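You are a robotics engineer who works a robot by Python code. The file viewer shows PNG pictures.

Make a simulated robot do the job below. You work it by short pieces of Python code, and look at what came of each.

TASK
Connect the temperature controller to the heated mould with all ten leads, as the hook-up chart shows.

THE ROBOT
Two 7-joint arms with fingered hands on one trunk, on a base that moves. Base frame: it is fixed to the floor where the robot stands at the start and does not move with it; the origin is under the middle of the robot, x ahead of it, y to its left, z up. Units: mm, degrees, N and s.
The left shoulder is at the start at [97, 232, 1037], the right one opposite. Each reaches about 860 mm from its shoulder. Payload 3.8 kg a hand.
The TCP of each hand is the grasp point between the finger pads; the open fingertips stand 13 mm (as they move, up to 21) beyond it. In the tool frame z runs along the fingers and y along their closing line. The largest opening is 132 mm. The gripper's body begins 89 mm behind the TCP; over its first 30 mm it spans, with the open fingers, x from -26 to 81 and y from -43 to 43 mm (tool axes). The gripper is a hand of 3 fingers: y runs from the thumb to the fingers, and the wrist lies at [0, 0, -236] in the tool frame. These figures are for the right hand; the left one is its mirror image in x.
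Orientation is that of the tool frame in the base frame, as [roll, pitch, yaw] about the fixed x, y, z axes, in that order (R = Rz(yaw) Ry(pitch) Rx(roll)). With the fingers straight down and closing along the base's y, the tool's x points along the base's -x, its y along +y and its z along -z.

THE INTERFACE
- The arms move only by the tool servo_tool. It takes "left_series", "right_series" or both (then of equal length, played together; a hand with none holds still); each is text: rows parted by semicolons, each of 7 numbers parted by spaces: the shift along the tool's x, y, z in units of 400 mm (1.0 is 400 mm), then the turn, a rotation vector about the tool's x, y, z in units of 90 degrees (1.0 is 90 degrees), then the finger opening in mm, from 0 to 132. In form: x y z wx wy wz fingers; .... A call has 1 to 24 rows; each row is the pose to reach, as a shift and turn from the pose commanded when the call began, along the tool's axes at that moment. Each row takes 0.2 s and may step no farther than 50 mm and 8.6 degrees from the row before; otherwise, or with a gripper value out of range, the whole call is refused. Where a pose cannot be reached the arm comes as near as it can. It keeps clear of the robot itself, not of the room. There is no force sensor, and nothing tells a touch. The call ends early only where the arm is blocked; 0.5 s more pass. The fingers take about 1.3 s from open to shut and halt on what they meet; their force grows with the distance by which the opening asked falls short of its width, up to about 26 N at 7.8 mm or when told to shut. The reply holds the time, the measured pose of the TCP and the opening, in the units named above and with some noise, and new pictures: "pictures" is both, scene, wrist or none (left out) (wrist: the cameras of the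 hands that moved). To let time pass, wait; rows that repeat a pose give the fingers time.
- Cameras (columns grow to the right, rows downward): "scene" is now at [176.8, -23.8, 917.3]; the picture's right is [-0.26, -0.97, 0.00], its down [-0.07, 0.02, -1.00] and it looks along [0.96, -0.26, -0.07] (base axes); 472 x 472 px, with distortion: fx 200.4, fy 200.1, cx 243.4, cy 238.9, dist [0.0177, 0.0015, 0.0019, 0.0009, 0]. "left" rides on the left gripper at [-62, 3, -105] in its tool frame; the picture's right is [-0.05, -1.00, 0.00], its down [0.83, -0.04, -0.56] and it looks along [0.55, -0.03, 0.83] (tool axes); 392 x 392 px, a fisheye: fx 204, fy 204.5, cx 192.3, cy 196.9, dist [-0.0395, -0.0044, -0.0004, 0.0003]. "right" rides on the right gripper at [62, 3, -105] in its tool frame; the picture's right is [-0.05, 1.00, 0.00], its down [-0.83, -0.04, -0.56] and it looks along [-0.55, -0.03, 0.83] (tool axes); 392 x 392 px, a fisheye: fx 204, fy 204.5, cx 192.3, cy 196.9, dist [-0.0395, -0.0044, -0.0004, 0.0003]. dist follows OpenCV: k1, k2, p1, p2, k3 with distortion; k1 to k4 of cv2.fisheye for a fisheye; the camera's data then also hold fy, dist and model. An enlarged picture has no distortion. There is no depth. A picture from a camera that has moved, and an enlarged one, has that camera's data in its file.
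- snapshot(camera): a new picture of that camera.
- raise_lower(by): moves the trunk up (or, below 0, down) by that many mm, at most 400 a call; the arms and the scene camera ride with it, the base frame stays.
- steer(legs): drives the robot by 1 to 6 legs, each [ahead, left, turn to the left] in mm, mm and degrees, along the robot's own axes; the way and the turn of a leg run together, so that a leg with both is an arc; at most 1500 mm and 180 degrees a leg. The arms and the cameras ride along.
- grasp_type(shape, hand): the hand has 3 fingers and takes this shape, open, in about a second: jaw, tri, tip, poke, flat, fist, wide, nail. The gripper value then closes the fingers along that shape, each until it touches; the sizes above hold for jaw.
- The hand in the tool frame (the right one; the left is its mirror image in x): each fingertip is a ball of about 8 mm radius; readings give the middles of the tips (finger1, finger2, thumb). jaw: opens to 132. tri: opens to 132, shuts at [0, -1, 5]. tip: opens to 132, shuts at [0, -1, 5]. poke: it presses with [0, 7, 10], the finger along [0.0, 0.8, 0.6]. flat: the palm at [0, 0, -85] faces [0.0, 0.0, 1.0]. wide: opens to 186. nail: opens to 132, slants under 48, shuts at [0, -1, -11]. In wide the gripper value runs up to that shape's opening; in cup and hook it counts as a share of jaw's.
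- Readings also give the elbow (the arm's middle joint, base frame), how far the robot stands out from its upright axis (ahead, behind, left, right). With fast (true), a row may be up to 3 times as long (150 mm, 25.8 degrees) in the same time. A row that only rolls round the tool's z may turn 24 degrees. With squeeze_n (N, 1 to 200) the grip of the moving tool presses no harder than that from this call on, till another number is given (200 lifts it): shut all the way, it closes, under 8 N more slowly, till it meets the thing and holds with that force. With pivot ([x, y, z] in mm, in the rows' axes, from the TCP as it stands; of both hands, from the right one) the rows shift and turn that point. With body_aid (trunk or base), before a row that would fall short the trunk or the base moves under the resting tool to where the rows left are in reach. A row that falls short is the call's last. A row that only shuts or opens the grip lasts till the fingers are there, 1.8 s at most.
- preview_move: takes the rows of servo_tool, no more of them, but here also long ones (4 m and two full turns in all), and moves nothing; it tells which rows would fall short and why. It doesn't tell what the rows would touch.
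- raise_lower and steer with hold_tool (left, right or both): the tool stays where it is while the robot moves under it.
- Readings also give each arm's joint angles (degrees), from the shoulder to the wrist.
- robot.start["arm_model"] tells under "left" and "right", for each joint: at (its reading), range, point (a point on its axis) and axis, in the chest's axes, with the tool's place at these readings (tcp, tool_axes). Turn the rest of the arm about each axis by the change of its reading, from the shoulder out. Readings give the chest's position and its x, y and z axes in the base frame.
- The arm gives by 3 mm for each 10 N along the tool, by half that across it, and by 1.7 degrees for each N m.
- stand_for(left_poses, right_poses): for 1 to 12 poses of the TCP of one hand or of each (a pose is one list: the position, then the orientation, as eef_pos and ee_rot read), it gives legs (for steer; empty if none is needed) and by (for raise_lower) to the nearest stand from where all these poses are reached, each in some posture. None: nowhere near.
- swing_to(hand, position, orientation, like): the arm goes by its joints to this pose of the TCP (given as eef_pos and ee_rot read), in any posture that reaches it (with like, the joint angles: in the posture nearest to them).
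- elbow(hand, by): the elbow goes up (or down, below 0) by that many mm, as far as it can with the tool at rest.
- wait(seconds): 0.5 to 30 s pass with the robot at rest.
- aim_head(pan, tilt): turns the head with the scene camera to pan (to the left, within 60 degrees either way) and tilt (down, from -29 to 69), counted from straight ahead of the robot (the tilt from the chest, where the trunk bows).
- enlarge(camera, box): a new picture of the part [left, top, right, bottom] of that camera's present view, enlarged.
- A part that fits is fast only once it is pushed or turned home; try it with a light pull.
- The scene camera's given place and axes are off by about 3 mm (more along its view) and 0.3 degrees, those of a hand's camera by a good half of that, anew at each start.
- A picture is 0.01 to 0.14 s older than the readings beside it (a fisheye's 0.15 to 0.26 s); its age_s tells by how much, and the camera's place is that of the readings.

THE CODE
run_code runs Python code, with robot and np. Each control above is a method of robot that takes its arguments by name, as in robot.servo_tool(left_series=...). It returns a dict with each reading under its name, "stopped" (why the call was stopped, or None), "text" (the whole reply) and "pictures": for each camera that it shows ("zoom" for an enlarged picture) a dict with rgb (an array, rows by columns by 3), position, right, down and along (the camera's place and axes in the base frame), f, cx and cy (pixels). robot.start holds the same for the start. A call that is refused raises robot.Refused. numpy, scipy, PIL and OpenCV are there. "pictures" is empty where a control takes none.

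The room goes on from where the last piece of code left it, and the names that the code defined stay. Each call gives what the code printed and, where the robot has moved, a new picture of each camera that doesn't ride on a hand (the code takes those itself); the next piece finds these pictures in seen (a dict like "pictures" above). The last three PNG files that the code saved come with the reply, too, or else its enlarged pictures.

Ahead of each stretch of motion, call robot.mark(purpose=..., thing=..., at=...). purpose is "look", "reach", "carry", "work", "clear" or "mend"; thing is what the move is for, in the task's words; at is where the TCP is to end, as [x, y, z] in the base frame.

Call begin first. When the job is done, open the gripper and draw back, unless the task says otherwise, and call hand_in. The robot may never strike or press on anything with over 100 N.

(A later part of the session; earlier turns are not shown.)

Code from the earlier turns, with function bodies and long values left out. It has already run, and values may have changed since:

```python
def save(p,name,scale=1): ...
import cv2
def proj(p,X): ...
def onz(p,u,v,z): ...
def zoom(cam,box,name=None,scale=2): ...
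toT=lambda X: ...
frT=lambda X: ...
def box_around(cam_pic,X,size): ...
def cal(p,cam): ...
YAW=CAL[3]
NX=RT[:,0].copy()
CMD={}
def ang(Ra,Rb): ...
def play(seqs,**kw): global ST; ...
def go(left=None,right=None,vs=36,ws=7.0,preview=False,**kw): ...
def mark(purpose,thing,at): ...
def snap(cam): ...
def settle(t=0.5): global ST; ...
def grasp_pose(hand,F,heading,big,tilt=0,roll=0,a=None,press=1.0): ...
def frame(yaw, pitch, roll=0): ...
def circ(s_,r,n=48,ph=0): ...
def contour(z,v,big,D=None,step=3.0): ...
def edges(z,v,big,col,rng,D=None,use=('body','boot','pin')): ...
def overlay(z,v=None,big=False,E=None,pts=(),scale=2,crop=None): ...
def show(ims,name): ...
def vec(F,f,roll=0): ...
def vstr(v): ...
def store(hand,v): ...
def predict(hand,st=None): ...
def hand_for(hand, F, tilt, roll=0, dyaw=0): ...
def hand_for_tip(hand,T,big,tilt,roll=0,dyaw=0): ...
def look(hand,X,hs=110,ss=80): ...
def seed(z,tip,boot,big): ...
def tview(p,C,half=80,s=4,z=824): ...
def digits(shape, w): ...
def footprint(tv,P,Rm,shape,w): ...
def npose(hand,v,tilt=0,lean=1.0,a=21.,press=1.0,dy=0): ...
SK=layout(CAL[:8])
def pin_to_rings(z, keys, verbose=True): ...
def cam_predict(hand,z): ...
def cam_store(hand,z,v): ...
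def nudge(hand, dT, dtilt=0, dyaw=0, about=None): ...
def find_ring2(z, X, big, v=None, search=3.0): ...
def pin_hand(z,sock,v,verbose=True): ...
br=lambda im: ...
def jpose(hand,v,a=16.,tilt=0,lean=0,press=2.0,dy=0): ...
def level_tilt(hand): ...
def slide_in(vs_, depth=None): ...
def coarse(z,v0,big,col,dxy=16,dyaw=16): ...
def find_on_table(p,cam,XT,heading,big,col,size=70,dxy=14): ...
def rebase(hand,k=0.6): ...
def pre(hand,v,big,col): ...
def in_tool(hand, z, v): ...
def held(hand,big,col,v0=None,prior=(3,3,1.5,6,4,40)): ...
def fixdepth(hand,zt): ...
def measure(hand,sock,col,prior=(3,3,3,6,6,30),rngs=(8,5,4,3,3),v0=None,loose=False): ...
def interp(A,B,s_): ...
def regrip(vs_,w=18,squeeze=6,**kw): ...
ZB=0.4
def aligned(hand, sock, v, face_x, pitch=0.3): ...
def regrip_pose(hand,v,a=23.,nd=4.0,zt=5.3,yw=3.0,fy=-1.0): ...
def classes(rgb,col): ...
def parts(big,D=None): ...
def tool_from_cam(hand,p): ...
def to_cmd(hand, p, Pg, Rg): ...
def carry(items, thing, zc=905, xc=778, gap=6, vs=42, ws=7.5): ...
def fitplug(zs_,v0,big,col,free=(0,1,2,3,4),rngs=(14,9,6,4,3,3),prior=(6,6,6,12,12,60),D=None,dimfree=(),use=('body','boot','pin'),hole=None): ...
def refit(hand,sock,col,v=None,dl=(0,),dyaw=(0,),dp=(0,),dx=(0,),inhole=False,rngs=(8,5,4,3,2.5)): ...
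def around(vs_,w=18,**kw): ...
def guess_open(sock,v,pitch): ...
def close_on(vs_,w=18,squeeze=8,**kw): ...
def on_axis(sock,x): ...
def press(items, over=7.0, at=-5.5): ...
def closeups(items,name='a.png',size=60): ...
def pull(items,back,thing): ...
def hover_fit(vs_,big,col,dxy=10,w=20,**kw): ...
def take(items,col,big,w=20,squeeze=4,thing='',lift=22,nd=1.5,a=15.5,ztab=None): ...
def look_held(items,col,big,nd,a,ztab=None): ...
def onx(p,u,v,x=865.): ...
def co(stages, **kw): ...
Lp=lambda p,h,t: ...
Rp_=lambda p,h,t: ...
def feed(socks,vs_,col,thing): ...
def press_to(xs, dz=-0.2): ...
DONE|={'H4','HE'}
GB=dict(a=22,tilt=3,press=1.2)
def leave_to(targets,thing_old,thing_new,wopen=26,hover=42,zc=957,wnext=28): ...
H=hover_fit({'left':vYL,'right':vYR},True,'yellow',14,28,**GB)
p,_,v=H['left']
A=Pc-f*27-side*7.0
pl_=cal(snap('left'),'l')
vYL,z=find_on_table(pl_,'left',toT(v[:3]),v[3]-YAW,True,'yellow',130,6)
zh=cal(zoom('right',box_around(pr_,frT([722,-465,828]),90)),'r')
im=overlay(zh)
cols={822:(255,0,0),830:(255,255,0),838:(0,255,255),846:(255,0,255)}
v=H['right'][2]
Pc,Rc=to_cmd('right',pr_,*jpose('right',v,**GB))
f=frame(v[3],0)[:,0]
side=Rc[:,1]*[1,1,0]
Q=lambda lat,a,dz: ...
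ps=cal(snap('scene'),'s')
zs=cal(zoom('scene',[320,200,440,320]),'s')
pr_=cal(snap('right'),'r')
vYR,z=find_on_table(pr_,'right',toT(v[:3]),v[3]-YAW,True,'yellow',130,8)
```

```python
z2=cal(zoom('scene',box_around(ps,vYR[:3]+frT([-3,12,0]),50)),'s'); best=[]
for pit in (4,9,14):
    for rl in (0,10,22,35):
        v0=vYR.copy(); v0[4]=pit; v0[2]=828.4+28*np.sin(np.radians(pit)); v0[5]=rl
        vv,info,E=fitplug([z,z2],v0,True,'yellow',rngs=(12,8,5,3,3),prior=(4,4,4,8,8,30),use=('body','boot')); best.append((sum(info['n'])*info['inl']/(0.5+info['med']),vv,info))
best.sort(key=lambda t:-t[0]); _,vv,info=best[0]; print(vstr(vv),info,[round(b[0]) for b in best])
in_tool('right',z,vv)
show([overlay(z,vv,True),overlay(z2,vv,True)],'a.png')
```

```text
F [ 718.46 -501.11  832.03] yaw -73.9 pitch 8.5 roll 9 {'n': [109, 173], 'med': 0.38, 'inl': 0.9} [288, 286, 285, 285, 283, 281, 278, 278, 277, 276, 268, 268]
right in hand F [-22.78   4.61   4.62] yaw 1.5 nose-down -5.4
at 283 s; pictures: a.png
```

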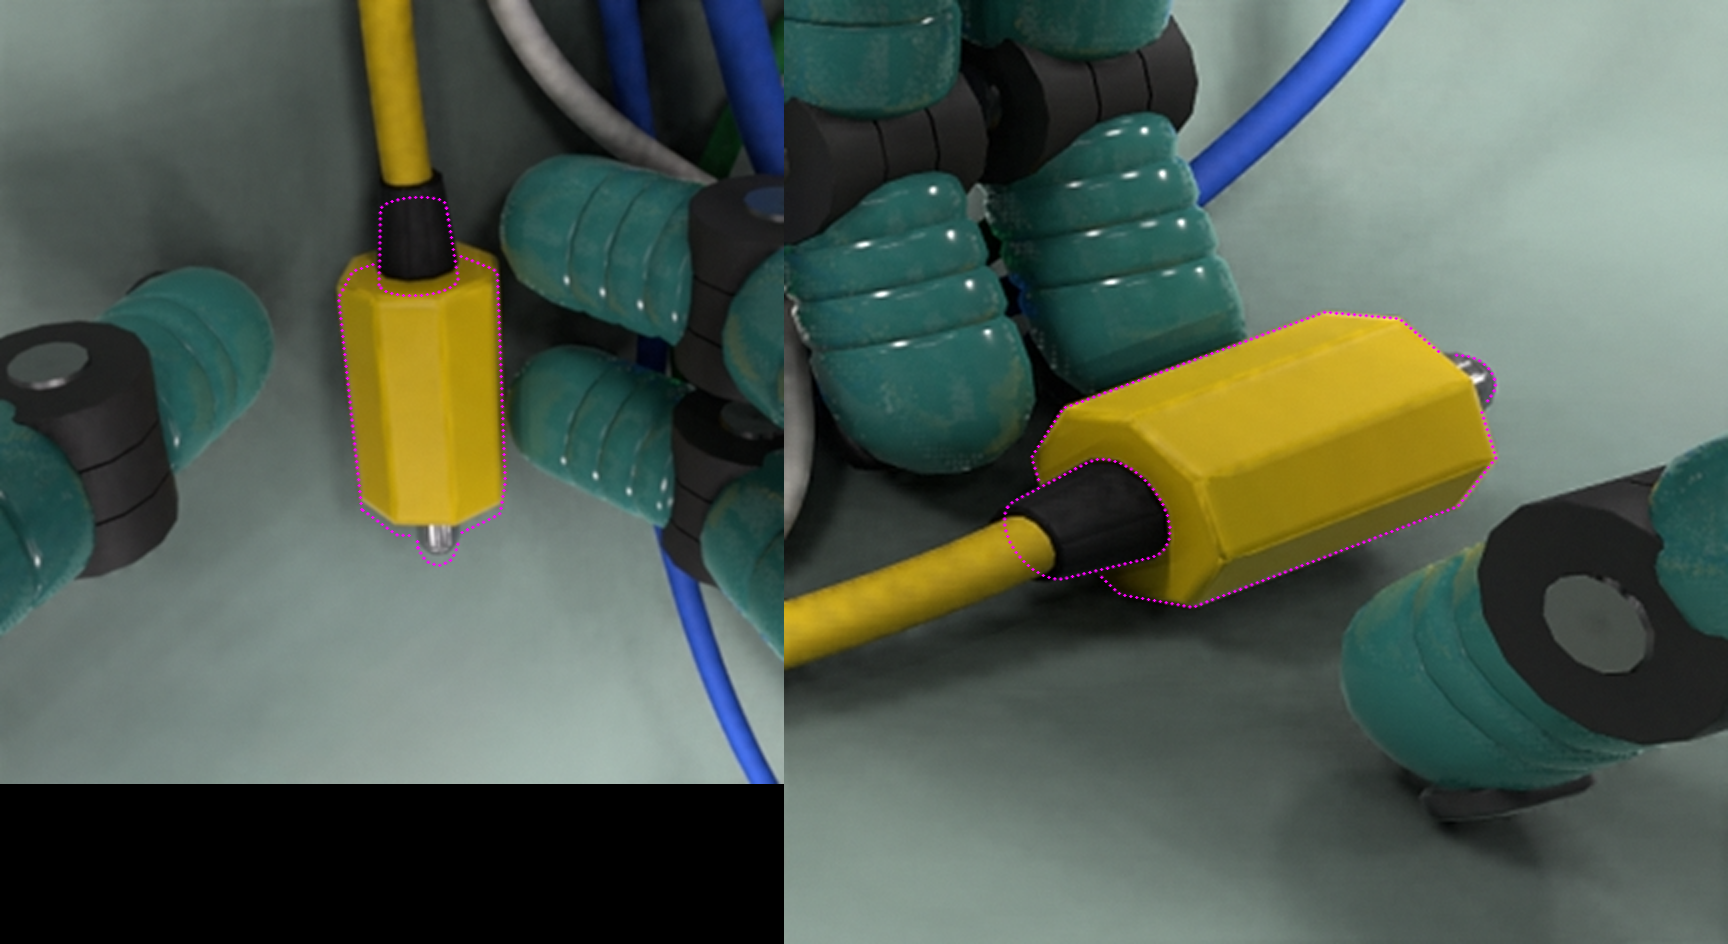

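```python
go(right=[(CMD['right'][0]+side*4.2-f*0.3,CMD['right'][1],25,4)]); settle()
def fit2(hand,v,col,pits=(0,4,9),rolls=(0,10,22,35),size=50):
    ph=cal(snap(hand),hand); ps=cal(snap('scene'),'s'); X=v[:3]-frame(*v[3:6])[:,0]*13
    z=cal(zoom(hand,box_around(ph,X,130)),hand); z2=cal(zoom('scene',box_around(ps,X,size)),'s'); best=[]
    for pit in pits:
        for rl in rolls:
            v0=v.copy(); v0[4]=pit; v0[2]=828.4+28*np.sin(np.radians(pit)); v0[5]=rl
            vv,info,E=fitplug([z,z2],v0,True,col,rngs=(12,8,5,3,3),prior=(4,4,4,8,8,30),use=('body','boot')); best.append((sum(info['n'])*info['inl']/(0.5+info['med']),vv,info))
    best.sort(key=lambda t:-t[0]); _,vv,info=best[0]; print(vstr(vv),info,[round(b[0]) for b in best]); in_tool(hand,z,vv)
    show([overlay(z,vv,True),overlay(z2,vv,True)],'a.png'); return vv,ph
vv,pr_=fit2('right',vv,'yellow')
```

```text
right n 2 t 284.1 T [ 711.94 -479.64  835.9 ] err [-1.17  0.34  1.66] rot [ 0.24 -0.14 -0.02] w 25.6
  left T [607.91 216.67 835.1 ] err [0.01 1.39 0.32] rot [ 0.3   0.   -0.23] w 23.4 [[-11.5, 20.6, 5.1], [11.7, 20.6, 5.0], [0.0, -21.6, 4.2]]
  right T [ 712.3  -479.98  835.4 ] err [-0.81  0.    1.16] rot [ 0.24 -0.14 -0.02] w 27.1 [[12.2, 21.4, 5.1], [-10.8, 19.9, 4.7], [-0.2, -22.5, 4.5]]
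F [ 721.46 -502.94  830.19] yaw -73.5 pitch 8.7 roll 6 {'n': [91, 192], 'med': 0.39, 'inl': 0.94} [299, 298, 296, 296, 292, 292, 291, 289, 289, 288, 283, 283]
right in hand F [-24.47   1.94   5.74] yaw 1.8 nose-down -5.6
at 285 s; pictures: scene, a.png
```

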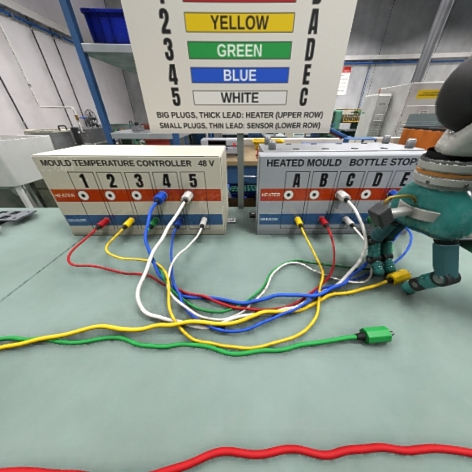

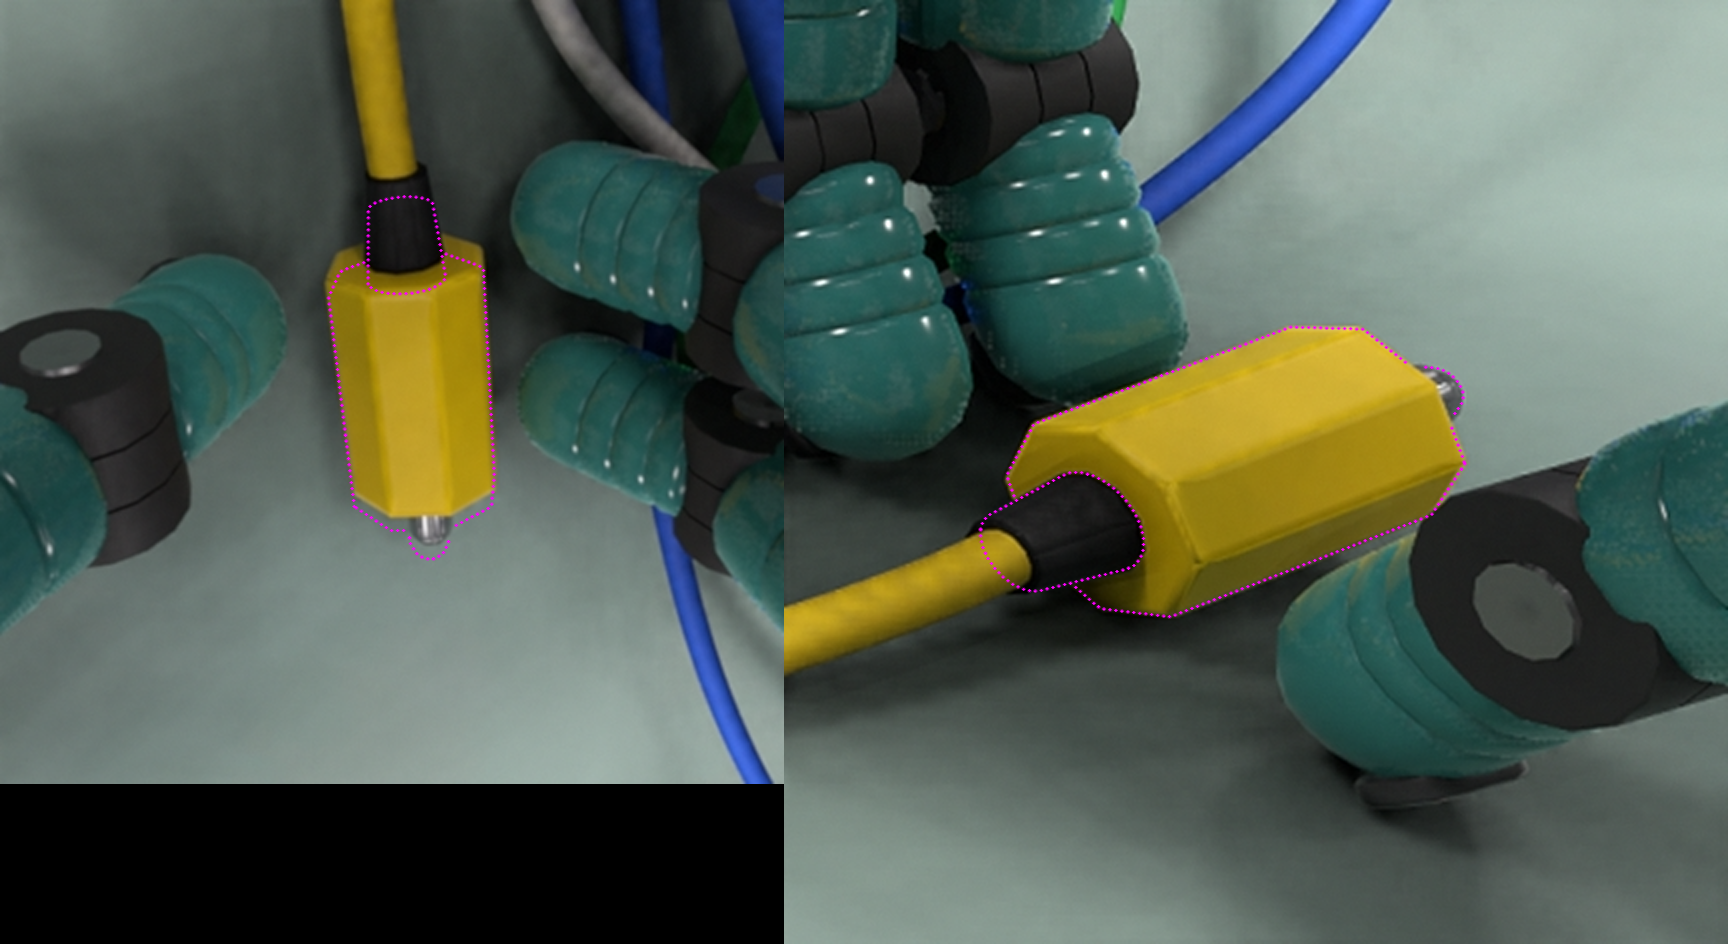

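```python
z=cal(zoom('right',box_around(pr_,vv[:3]-f*13,130)),'r'); v0=vv.copy(); v0[2]=832.5; v0[:3]-=f*2.5
v1,info,E=fitplug([z],v0,True,'yellow',free=(0,1,3),rngs=(12,8,5,3,3),use=('body','boot')); print(vstr(v1),info); in_tool('right',z,v1)
Pr_,Rr_=to_cmd('right',pr_,*jpose('right',v1,a=22.3,tilt=10.5,press=1.4)); print(toT(Pr_-CMD['right'][0]),ang(Rr_,CMD['right'][1]))
pl_=cal(snap('left'),'l'); vYL,z=find_on_table(pl_,'left',toT(vYL[:3]),vYL[3]-YAW,True,'yellow',130,4)
Pl_,Rl_=to_cmd('left',pl_,*jpose('left',vYL,**GB)); print(toT(Pl_-CMD['left'][0]),ang(Rl_,CMD['left'][1]))
assert np.linalg.norm(Pr_-CMD['right'][0])<5 and np.linalg.norm(Pl_-CMD['left'][0])<4
play({'left':[(Pl_,Rl_,24),(Pl_,Rl_,0)],'right':[(Pr_,Rr_,25),(Pr_,Rr_,0)]},squeeze_n=12); robot.wait(seconds=0.8)
mark('carry','plugs of the thick yellow lead',Pr_+[0,0,22])
go(left=[(*nudge('left',[0,-3,22]),0,8)],right=[(*nudge('right',[-12,0,20]),0,8)])
look_held(['left','right'],'yellow',True,2.5,22)
ps=cal(snap('scene'),'s'); save(ps,'b.png',2)
```

```text
F [ 720.67 -499.19  832.5 ] yaw -73.1 pitch 8.7 roll 2 {'n': [151], 'med': 0.29, 'inl': 0.89}
right in hand F [-20.77   2.12   3.23] yaw 2.2 nose-down -5.6
[0.46 3.04 0.3 ] 7.721809711753828
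yellow F [610.25 239.81 828.4 ] yaw 91.4 pitch 0.0 roll 37 {'n': [155], 'med': 0.42, 'inl': 0.77} 1.7
[ 2.69 -1.17 -1.12] 1.2412267442012395
left n 2 t 286.3 T [612.75 215.21 835.4 ] err [2.16 1.09 1.75] rot [-0.29 -0.21 -0.17] w 10.2
right n 2 t 286.3 T [ 713.98 -476.32  837.6 ] err [0.41 0.62 3.07] rot [ 0.31 -0.32 -0.38] w 14.6
left n 3 t 288.0 T [610.89 212.54 856.2 ] err [0.31 1.42 0.55] rot [-0.11  0.2   0.05] w 10.1
right n 3 t 288.0 T [ 703.35 -476.01  855.1 ] err [1.79 0.93 0.57] rot [ 0.19  0.05 -0.55] w 11.9
left in hand F [22.14 -0.8   4.93] yaw -2.6 nose-down -1.7
    {'n': [120], 'med': 0.19, 'inl': 0.9}
   tips [[-12.5, 10.2, 5.4], [12.4, 13.6, 5.3], [-0.7, -15.0, 4.0]]
right in hand F [-23.56  -0.31  10.45] yaw -2.0 nose-down 2.4
    {'n': [107], 'med': 0.26, 'inl': 0.87}
   tips [[12.6, 9.5, 5.4], [-12.0, 14.5, 4.5], [0.5, -15.3, 3.9]]
at 288 s; pictures: scene, a.png, b.png
```

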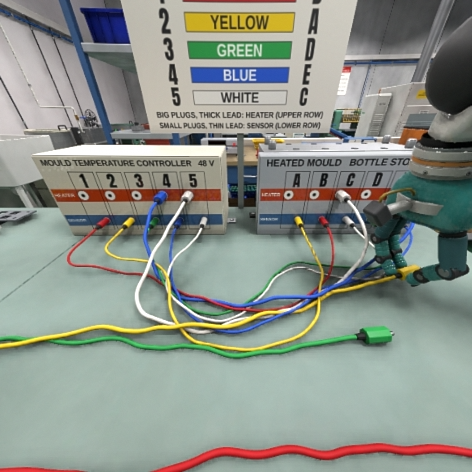

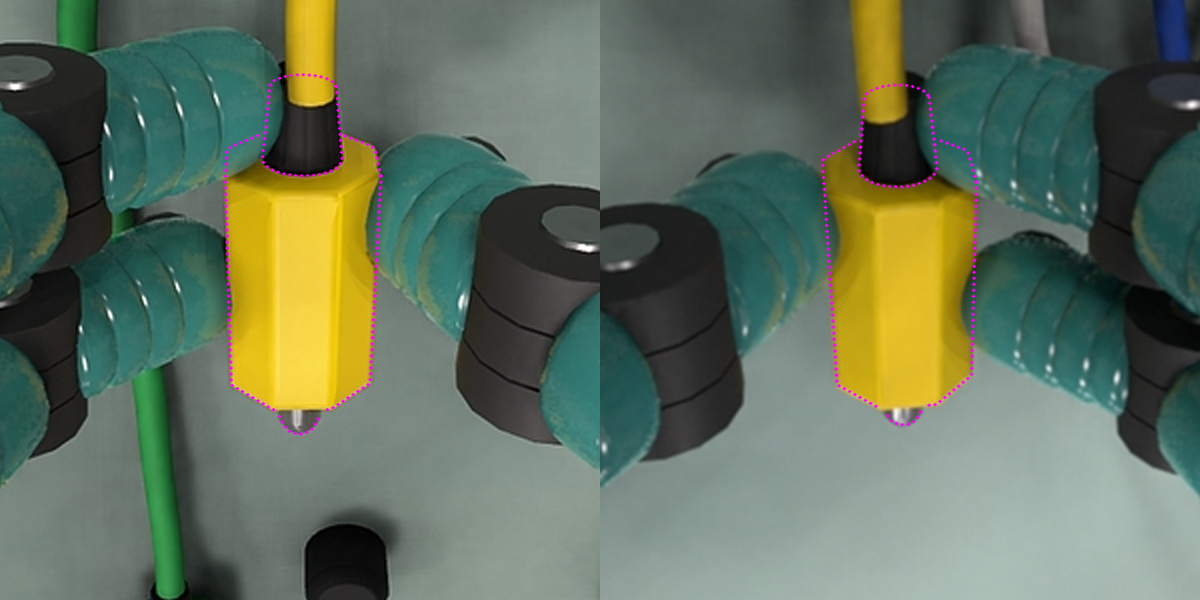

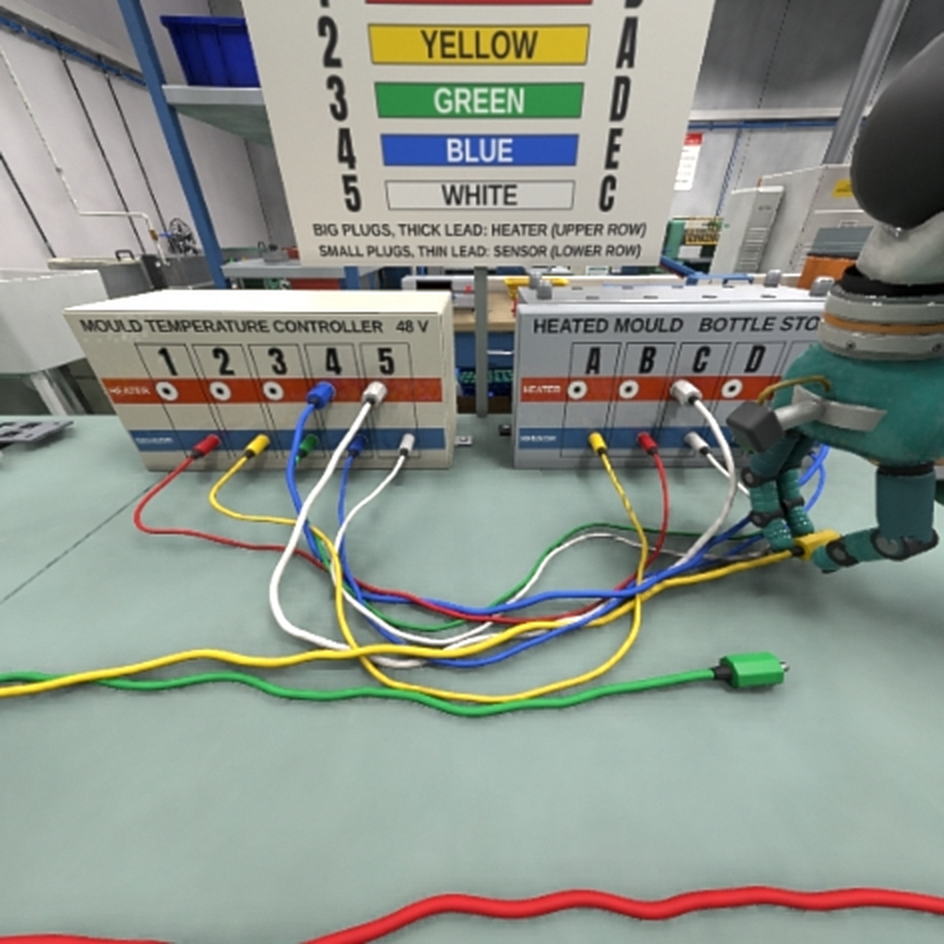

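```python
PR,RRf=hand_for_tip('right',SK['HA']-NX*7.5+[0,0,ZB],True,2.5); PL,RLf=hand_for_tip('left',SK['H2']-NX*7.5+[0,0,ZB],True,0.5)
print(toT(PR),toT(PL))
mark('carry','plugs of the thick yellow lead',PR)
co([(4,{'left':Lp([622,185,900],78,3),'right':Rp_([682,-455,902],-66,8)}),
    (5,{'left':Lp([680,115,938],48,2),'right':Rp_([705,-395,950],-40,5)}),
    (5,{'left':Lp([765,48,936],17,1),'right':Rp_([772,-342,942],-12,3)}),
    (3,{'left':(PL-NX*17+[0,0,3],interp(Lp([0,0,0],17,1),(PL,RLf),0.85)[1]),'right':(PR-NX*17+[0,0,3],interp(Rp_([0,0,0],-12,3),(PR,RRf),0.85)[1])}),
    (2,{'left':(PL,RLf),'right':(PR,RRf)})])
settle()
vl,i1=refit('left','H2','yellow',dp=(-3,0,3))
vr,i2=refit('right','HA','yellow',dp=(-3,0,3))
show(i1+i2,'a.png')
```

```text
[ 827.48 -331.39  921.03] [824.89  27.57 921.39]
left max step [29.5  8.2]
right max step [23.8  7.6]
left n 19 t 292.4 T [826.06  27.95 919.5 ] err [ 1.17  0.37 -1.89] rot [ 0.09 -0.3   0.13] w 10.1
right n 19 t 292.4 T [ 826.95 -330.85  921.6 ] err [-0.54  0.55  0.57] rot [ 0.11 -0.3  -0.47] w 11.9
  left T [826.06  27.95 919.6 ] err [ 1.17  0.37 -1.79] rot [-0.02 -0.4   0.03] w 10.1 [[-12.5, 10.2, 5.4], [12.4, 13.6, 5.3], [-0.7, -15.0, 4.0]]
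  right T [ 826.95 -330.85  921.7 ] err [-0.54  0.55  0.67] rot [ 0.11 -0.3  -0.47] w 11.9 [[12.6, 9.5, 5.4], [-12.0, 14.5, 4.5], [0.5, -15.3, 3.9]]
   ring H2 [1.09 0.7 ] 0.95
left H2 face [-17.01   0.34  -0.66] tip [-7.72  0.35 -0.35] yaw 0.1 pitch 1.9 roll 43 {'n': [106, 20], 'med': 0.18, 'inl': 0.95} [176, 167, 165]
left in hand F [21.68 -1.18  3.94] yaw -2.6 nose-down -1.0
   ring HA [-1.5   0.07] 0.84
right HA face [-14.99  -0.66  -0.15] tip [-5.69 -0.75 -0.05] yaw -0.5 pitch 0.6 roll 40 {'n': [100, 51], 'med': 0.29, 'inl': 0.92} [176, 176, 174]
right in hand F [-22.75  -0.58   9.19] yaw -2.1 nose-down 2.2
at 293 s; pictures: scene, a.png
```

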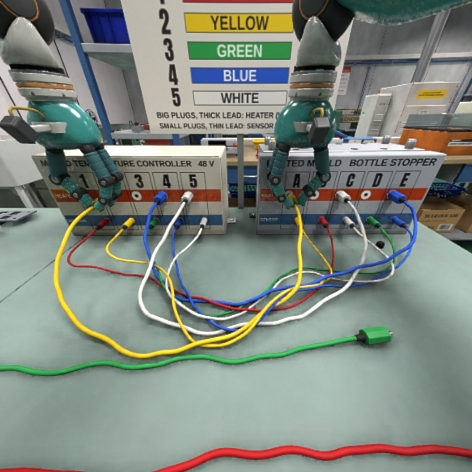

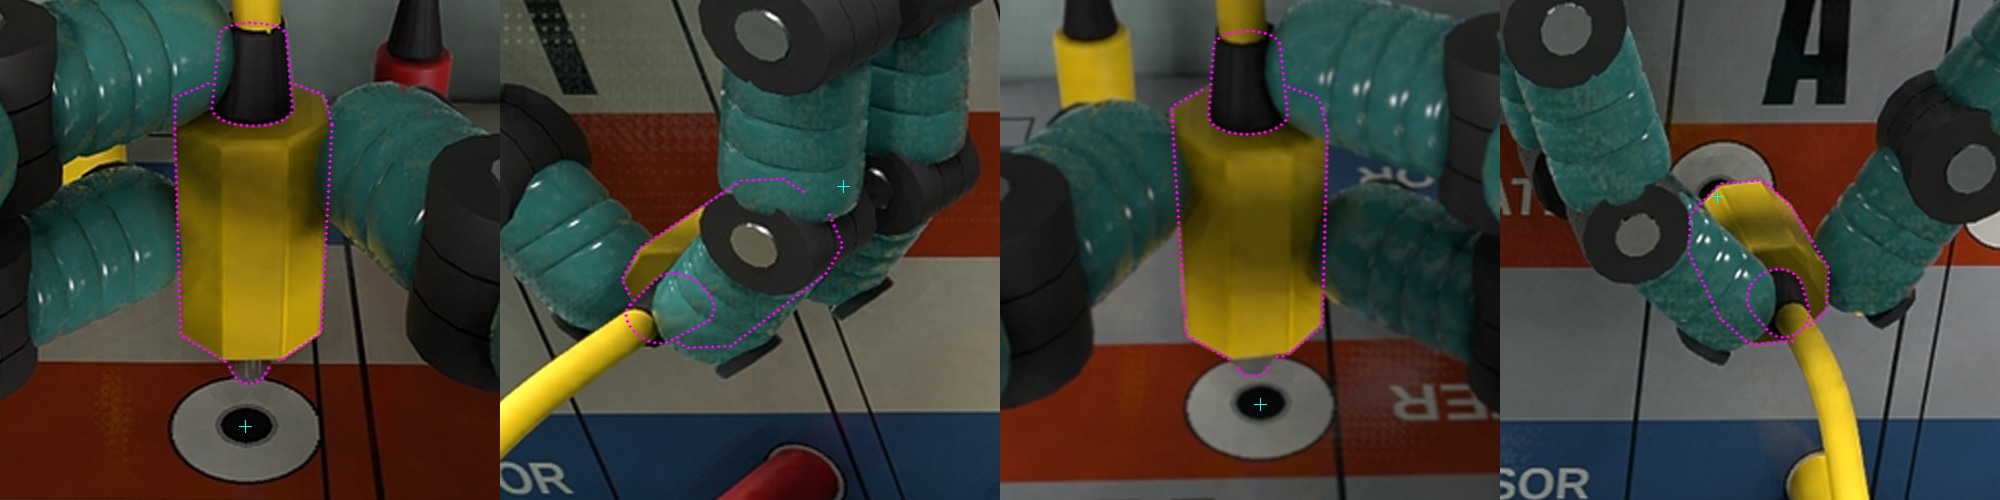

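```python
def feed(socks,vs_,col,thing,pit={}):
    mark('work',thing,CMD['left'][0]+NX*11)
    go(**{hd:[(*aligned(hd,socks[hd],vs_[hd],-11.5,pit.get(hd,0.3)),0,4),(*aligned(hd,socks[hd],vs_[hd],-5,pit.get(hd,0.3)),0,3)] for hd in socks},ws=5); settle()
    ims=[]; out={}
    for hd in socks:
        out[hd],i=refit(hd,socks[hd],col,dp=(-2,0,2)); ims+=i
    show(ims,'a.png'); return out
V=feed({'left':'H2','right':'HA'},{'left':vl,'right':vr},'yellow','plugs of the thick yellow lead, into heater sockets 2 and A',{'left':1.3})
print({hd:toT(CMD[hd][0]) for hd in CMD})
```

```text
left n 4 t 294.2 T [835.88  26.98 921.2 ] err [-1.06 -0.28 -1.47] rot [0.03 0.11 0.1 ] w 9.8
right n 4 t 294.2 T [ 835.35 -329.53  923.5 ] err [-2.18  1.42  1.78] rot [ 0.08  0.06 -0.4 ] w 11.9
  left T [835.98  27.   921.2 ] err [-0.96 -0.26 -1.47] rot [0.03 0.11 0.1 ] w 9.8 [[-12.5, 10.2, 5.4], [11.4, 14.1, 6.1], [-0.7, -15.0, 4.0]]
  right T [ 835.35 -329.53  923.5 ] err [-2.18  1.42  1.78] rot [ 0.08  0.06 -0.4 ] w 11.8 [[12.0, 9.1, 4.8], [-11.9, 13.2, 5.0], [0.5, -15.3, 3.9]]
   ring H2 [0.01 0.28] 0.62
left H2 face [-6.86  0.24  0.38] tip [2.44 0.07 0.37] yaw -1.0 pitch -0.1 roll 43 {'n': [109, 19], 'med': 0.11, 'inl': 0.94} [197, 197, 187]
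left in hand F [21.82 -0.14  5.25] yaw -1.5 nose-down -0.1
   ring HA [0.43 0.05] 0.62
right HA face [-6.55  0.13  0.21] tip [2.75 0.06 0.2 ] yaw -0.5 pitch -0.1 roll 37 {'n': [99, 50], 'med': 0.27, 'inl': 0.88} [170, 170, 163]
right in hand F [-22.86  -0.91   9.21] yaw -2.7 nose-down 2.2
{'left': array([836.94,  27.26, 922.67]), 'right': array([ 837.52, -330.94,  921.72])}
at 295 s; pictures: scene, a.png
```

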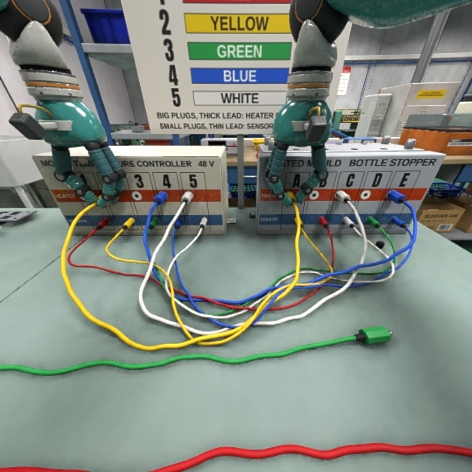

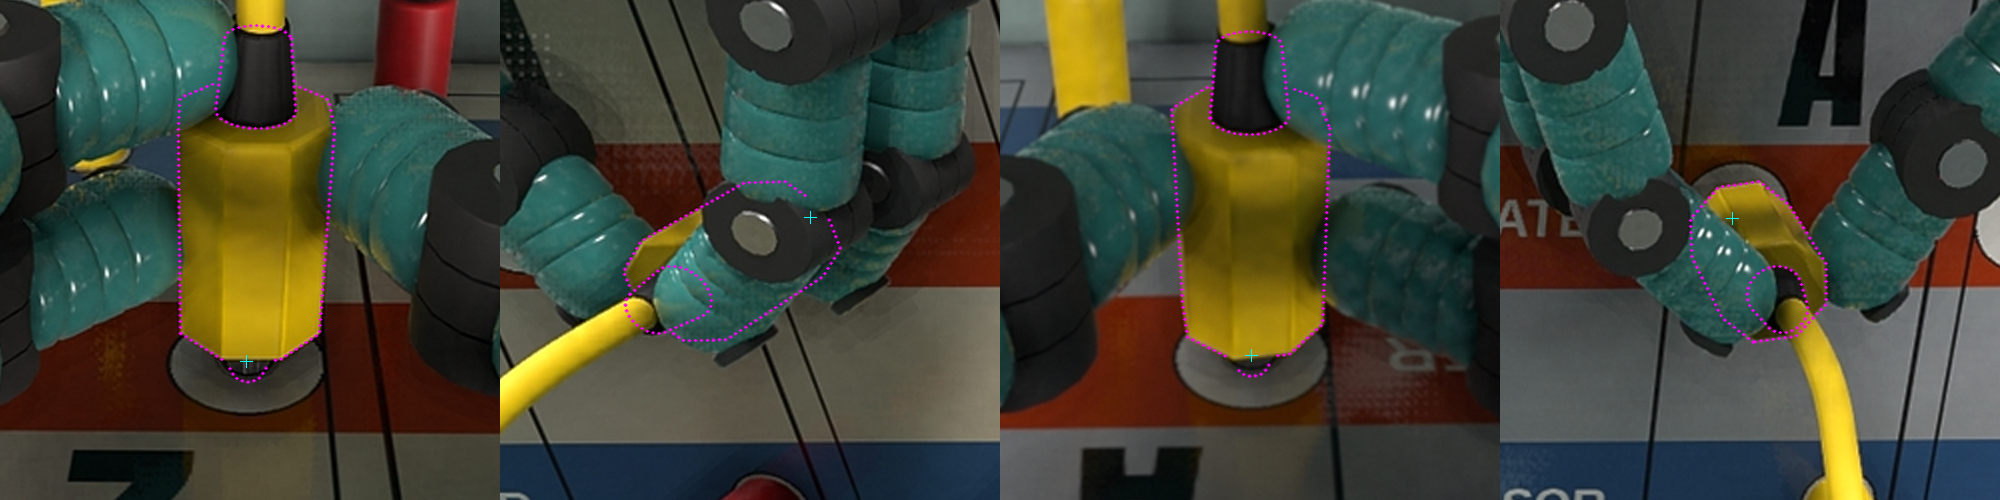

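```python
def press_to(xs,dz={},sq=200):
    mv={}
    for hd,x in xs.items():
        d=x-toT(CMD[hd][0])[0]; e=dz.get(hd,-0.2); mv[hd]=[(*nudge(hd,[d-8.5,0,e+0.3]),0,2.6),(*nudge(hd,[d,0,e+0.9]),0,2.6)]
    go(**mv,squeeze_n=sq); settle()
mark('work','plugs of the thick yellow lead, press home',CMD['left'][0]+NX*6)
press_to({'left':850.4,'right':850.2},{'left':-0.5,'right':0},sq=18)
closeups({'left':'H2','right':'HA'})
```

```text
left n 6 t 296.2 T [842.87  28.25 921.6 ] err [-7.53  0.98 -1.47] rot [0.06 0.71 0.1 ] w 9.9
right n 6 t 296.2 T [ 843.43 -329.28  923.9 ] err [-6.77  1.66  1.28] rot [-0.03  0.36 -0.11] w 11.1
  left T [842.97  28.27 921.6 ] err [-7.43  1.   -1.47] rot [0.06 0.71 0.1 ] w 9.9 [[-12.5, 10.2, 5.4], [11.4, 14.1, 6.1], [-0.7, -15.0, 4.0]]
  right T [ 843.43 -329.28  924.  ] err [-6.77  1.66  1.38] rot [-0.03  0.36 -0.11] w 11.1 [[12.0, 9.1, 4.8], [-11.9, 13.2, 5.0], [0.3, -14.7, 3.4]]
at 297 s; pictures: scene, a.png
```

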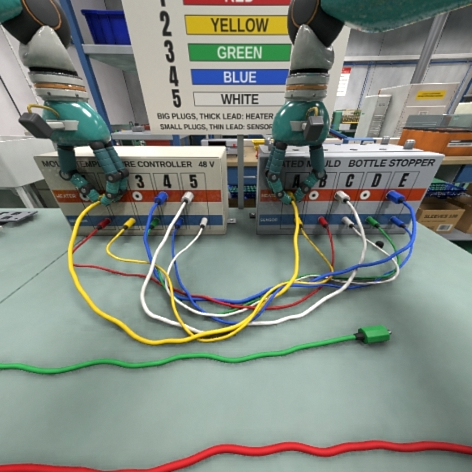

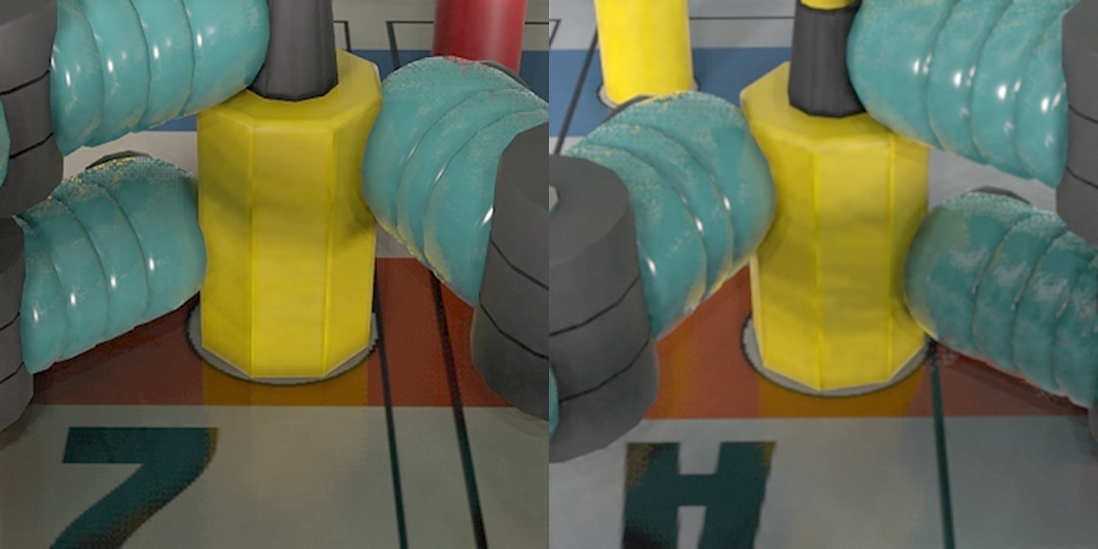

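```python
pull(['left','right'],10.2,'plugs of the thick yellow lead')
closeups({'left':'H2','right':'HA'})
ps=cal(snap('scene'),'s')
a=onz(ps,388,334,828.4); vGR,z1=find_on_table(ps,'scene',toT(a),-88,True,'green',70,10)
p_h=H['left'][0]; im,px,s=tview(p_h,frT([615,330,0]),70,5,826)
print('green L face',toT(onz(p_h,293/2,500/2,828.4)),'rear',toT(onz(p_h,292/2,472/2,828.4)),'knobs',toT(onz(p_h,344/2,451/2,825)),toT(onz(p_h,445/2,461/2,825)),'tape',toT(onz(p_h,296/2,516/2,820)))
print('red L',toT(onz(p_h,587/2,160/2,828.4)),toT(onz(p_h,595/2,98/2,828.4)))
show([im,overlay(z1,vGR,True)],'b.png')
```

```text
left n 4 t 298.0 T [841.92  26.76 920.4 ] err [ 1.72 -0.51 -1.97] rot [ 0.02 -0.19  0.2 ] w 10.3
right n 4 t 298.0 T [ 841.54 -331.15  923.1 ] err [ 1.54 -0.21  1.18] rot [ 0.1  -0.34 -0.4 ] w 10.6
  left T [841.61  26.8  920.8 ] err [ 1.41 -0.46 -1.57] rot [ 0.02 -0.19  0.2 ] w 8.8 [[-11.9, 9.8, 6.2], [12.2, 15.3, 5.9], [-0.1, -16.1, 5.3]]
  right T [ 841.44 -331.17  922.9 ] err [ 1.44 -0.22  0.98] rot [ 0.1  -0.34 -0.4 ] w 11.0 [[11.9, 10.4, 5.4], [-11.7, 14.8, 4.9], [0.1, -15.9, 3.8]]
green F [ 619.2 -407.5  828.4] yaw -81.8 pitch 0.0 roll 22 {'n': [219], 'med': 0.24, 'inl': 0.9} 1.7
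green L face [624.66 344.19 828.4 ] rear [624.43 318.65 828.4 ] knobs [596.71 300.81 825.  ] [542.2  300.99 825.  ] tape [624.98 372.64 820.  ]
red L [519.47 138.5  828.4 ] [521.13 111.12 828.4 ]
at 298 s; pictures: scene, a.png, b.png
```

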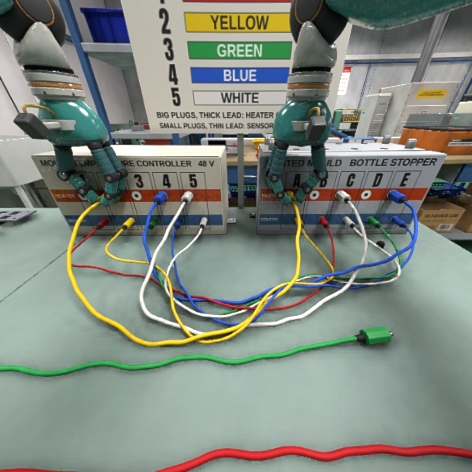

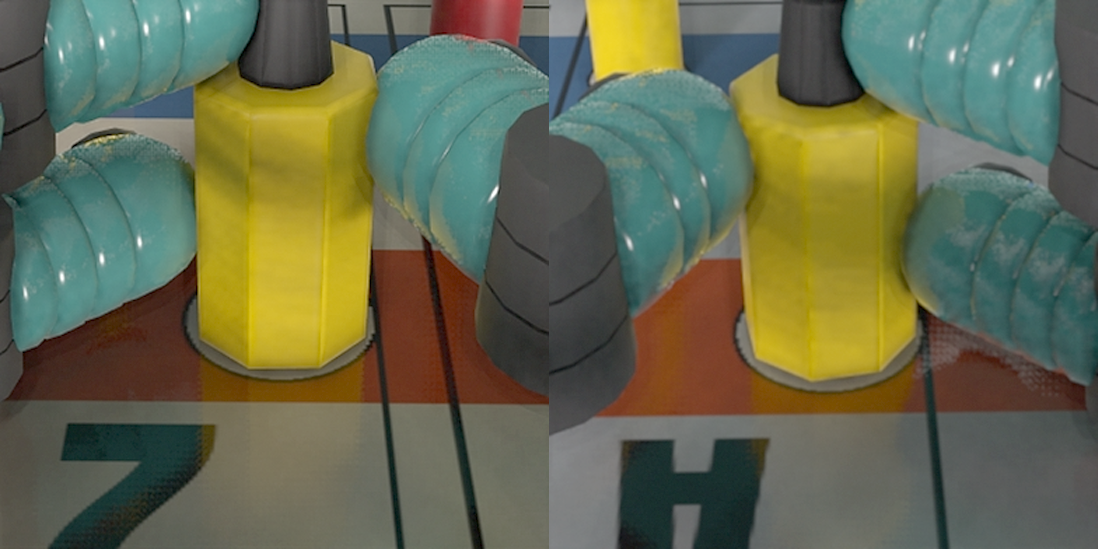

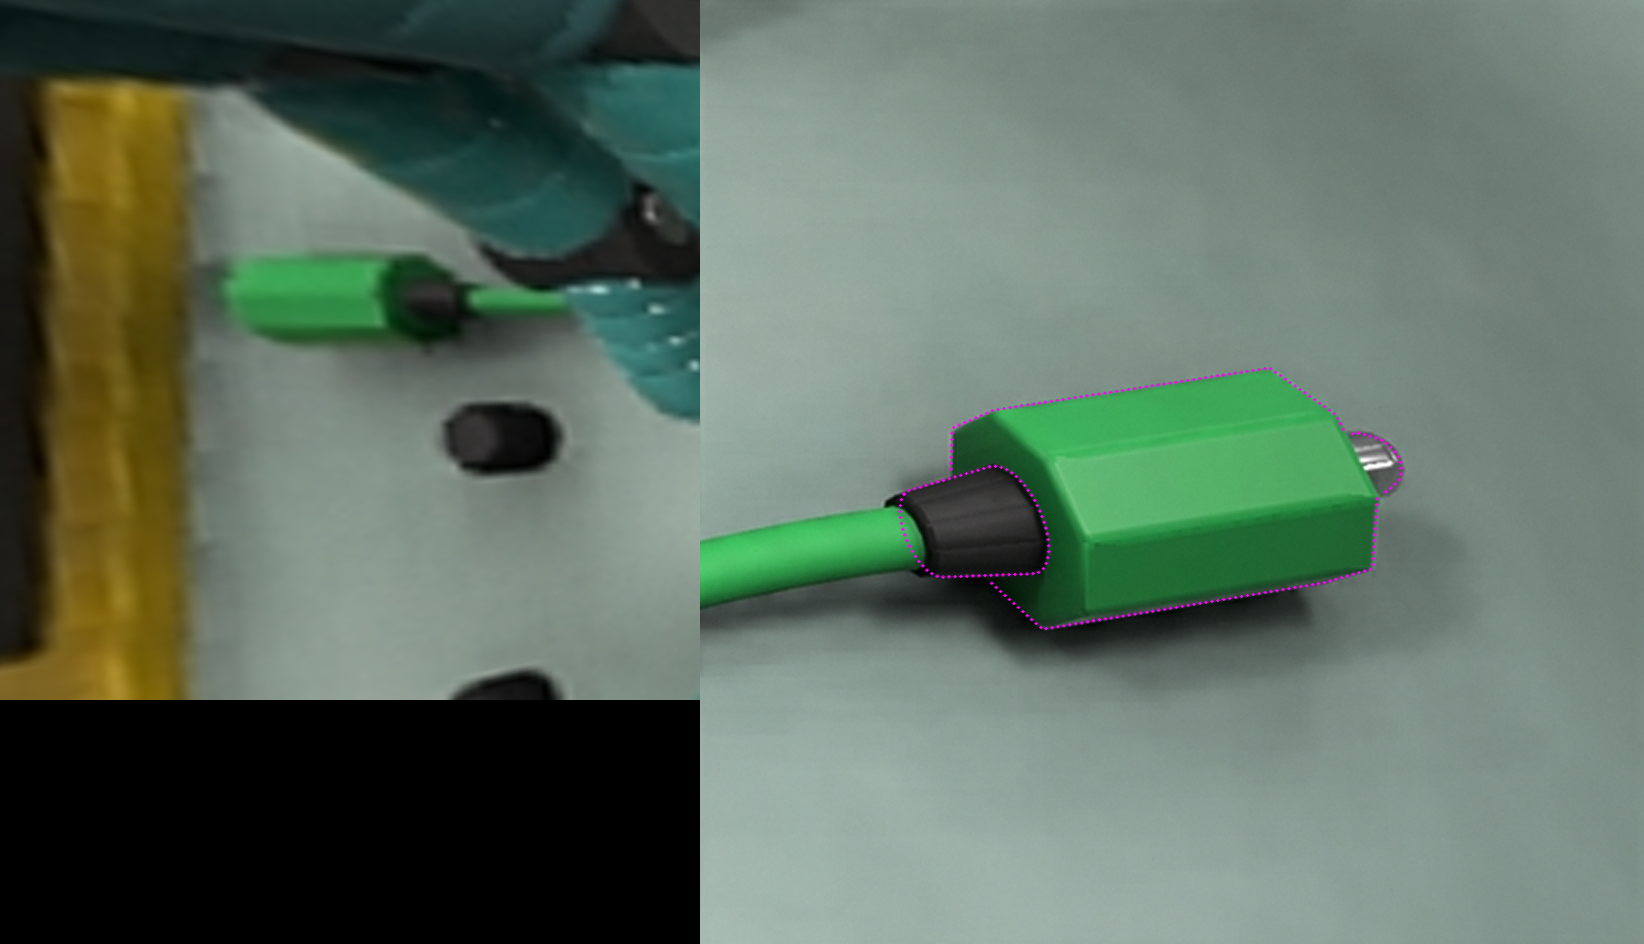

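```python
DONE|={'H2','HA'}
vGL=np.r_[frT([624.5,345,828.4]),YAW+90,0,22.5]; vGR[5]=22.5
leave_to({'left':jpose('left',vGL,**GB),'right':jpose('right',vGR,**GB)},'plugs of the thick yellow lead','plugs of the thick green lead',wnext=27)
H=hover_fit({'left':vGL,'right':vGR},True,'green',14,27,**GB)
show([overlay(H['left'][0]),overlay(H['right'][0])],'b.png')
```

```text
left n 1 t 299.4 T [840.29  26.77 921.  ] err [ 0.09 -0.5  -1.37] rot [ 0.02 -0.09  0.2 ] w 27.3
right n 1 t 299.4 T [ 840.54 -331.84  921.8 ] err [ 0.54 -0.89 -0.12] rot [-0.01 -0.14 -0.21] w 26.4
left n 22 t 304.2 T [625.5  321.49 875.9 ] err [ 1.   -1.09 -0.01] rot [-0.3  -0.1  -0.03] w 27.3
right n 22 t 304.2 T [ 616.3  -384.26  876.3 ] err [0.29 1.05 0.39] rot [ 0.31 -0.06 -0.2 ] w 26.3
  left T [625.71 321.42 876.1 ] err [ 1.21 -1.16  0.19] rot [-0.1  -0.1  -0.13] w 27.3 [[-12.1, 21.4, 4.9], [12.2, 21.0, 5.2], [-0.1, -22.1, 3.9]]
  right T [ 616.38 -384.15  876.3 ] err [0.37 1.16 0.39] rot [ 0.41 -0.04 -0.1 ] w 26.3 [[11.9, 20.5, 4.3], [-11.4, 21.3, 5.3], [0.1, -22.1, 4.2]]
green F [624.05 340.53 828.4 ] yaw 92.7 pitch 0.0 roll 18 {'n': [132], 'med': 0.24, 'inl': 0.96} 1.7
green F [ 619.81 -406.93  828.4 ] yaw -81.7 pitch 0.0 roll 8 {'n': [126], 'med': 0.25, 'inl': 0.87} 1.7
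at 305 s; pictures: scene, a.png, b.png
```

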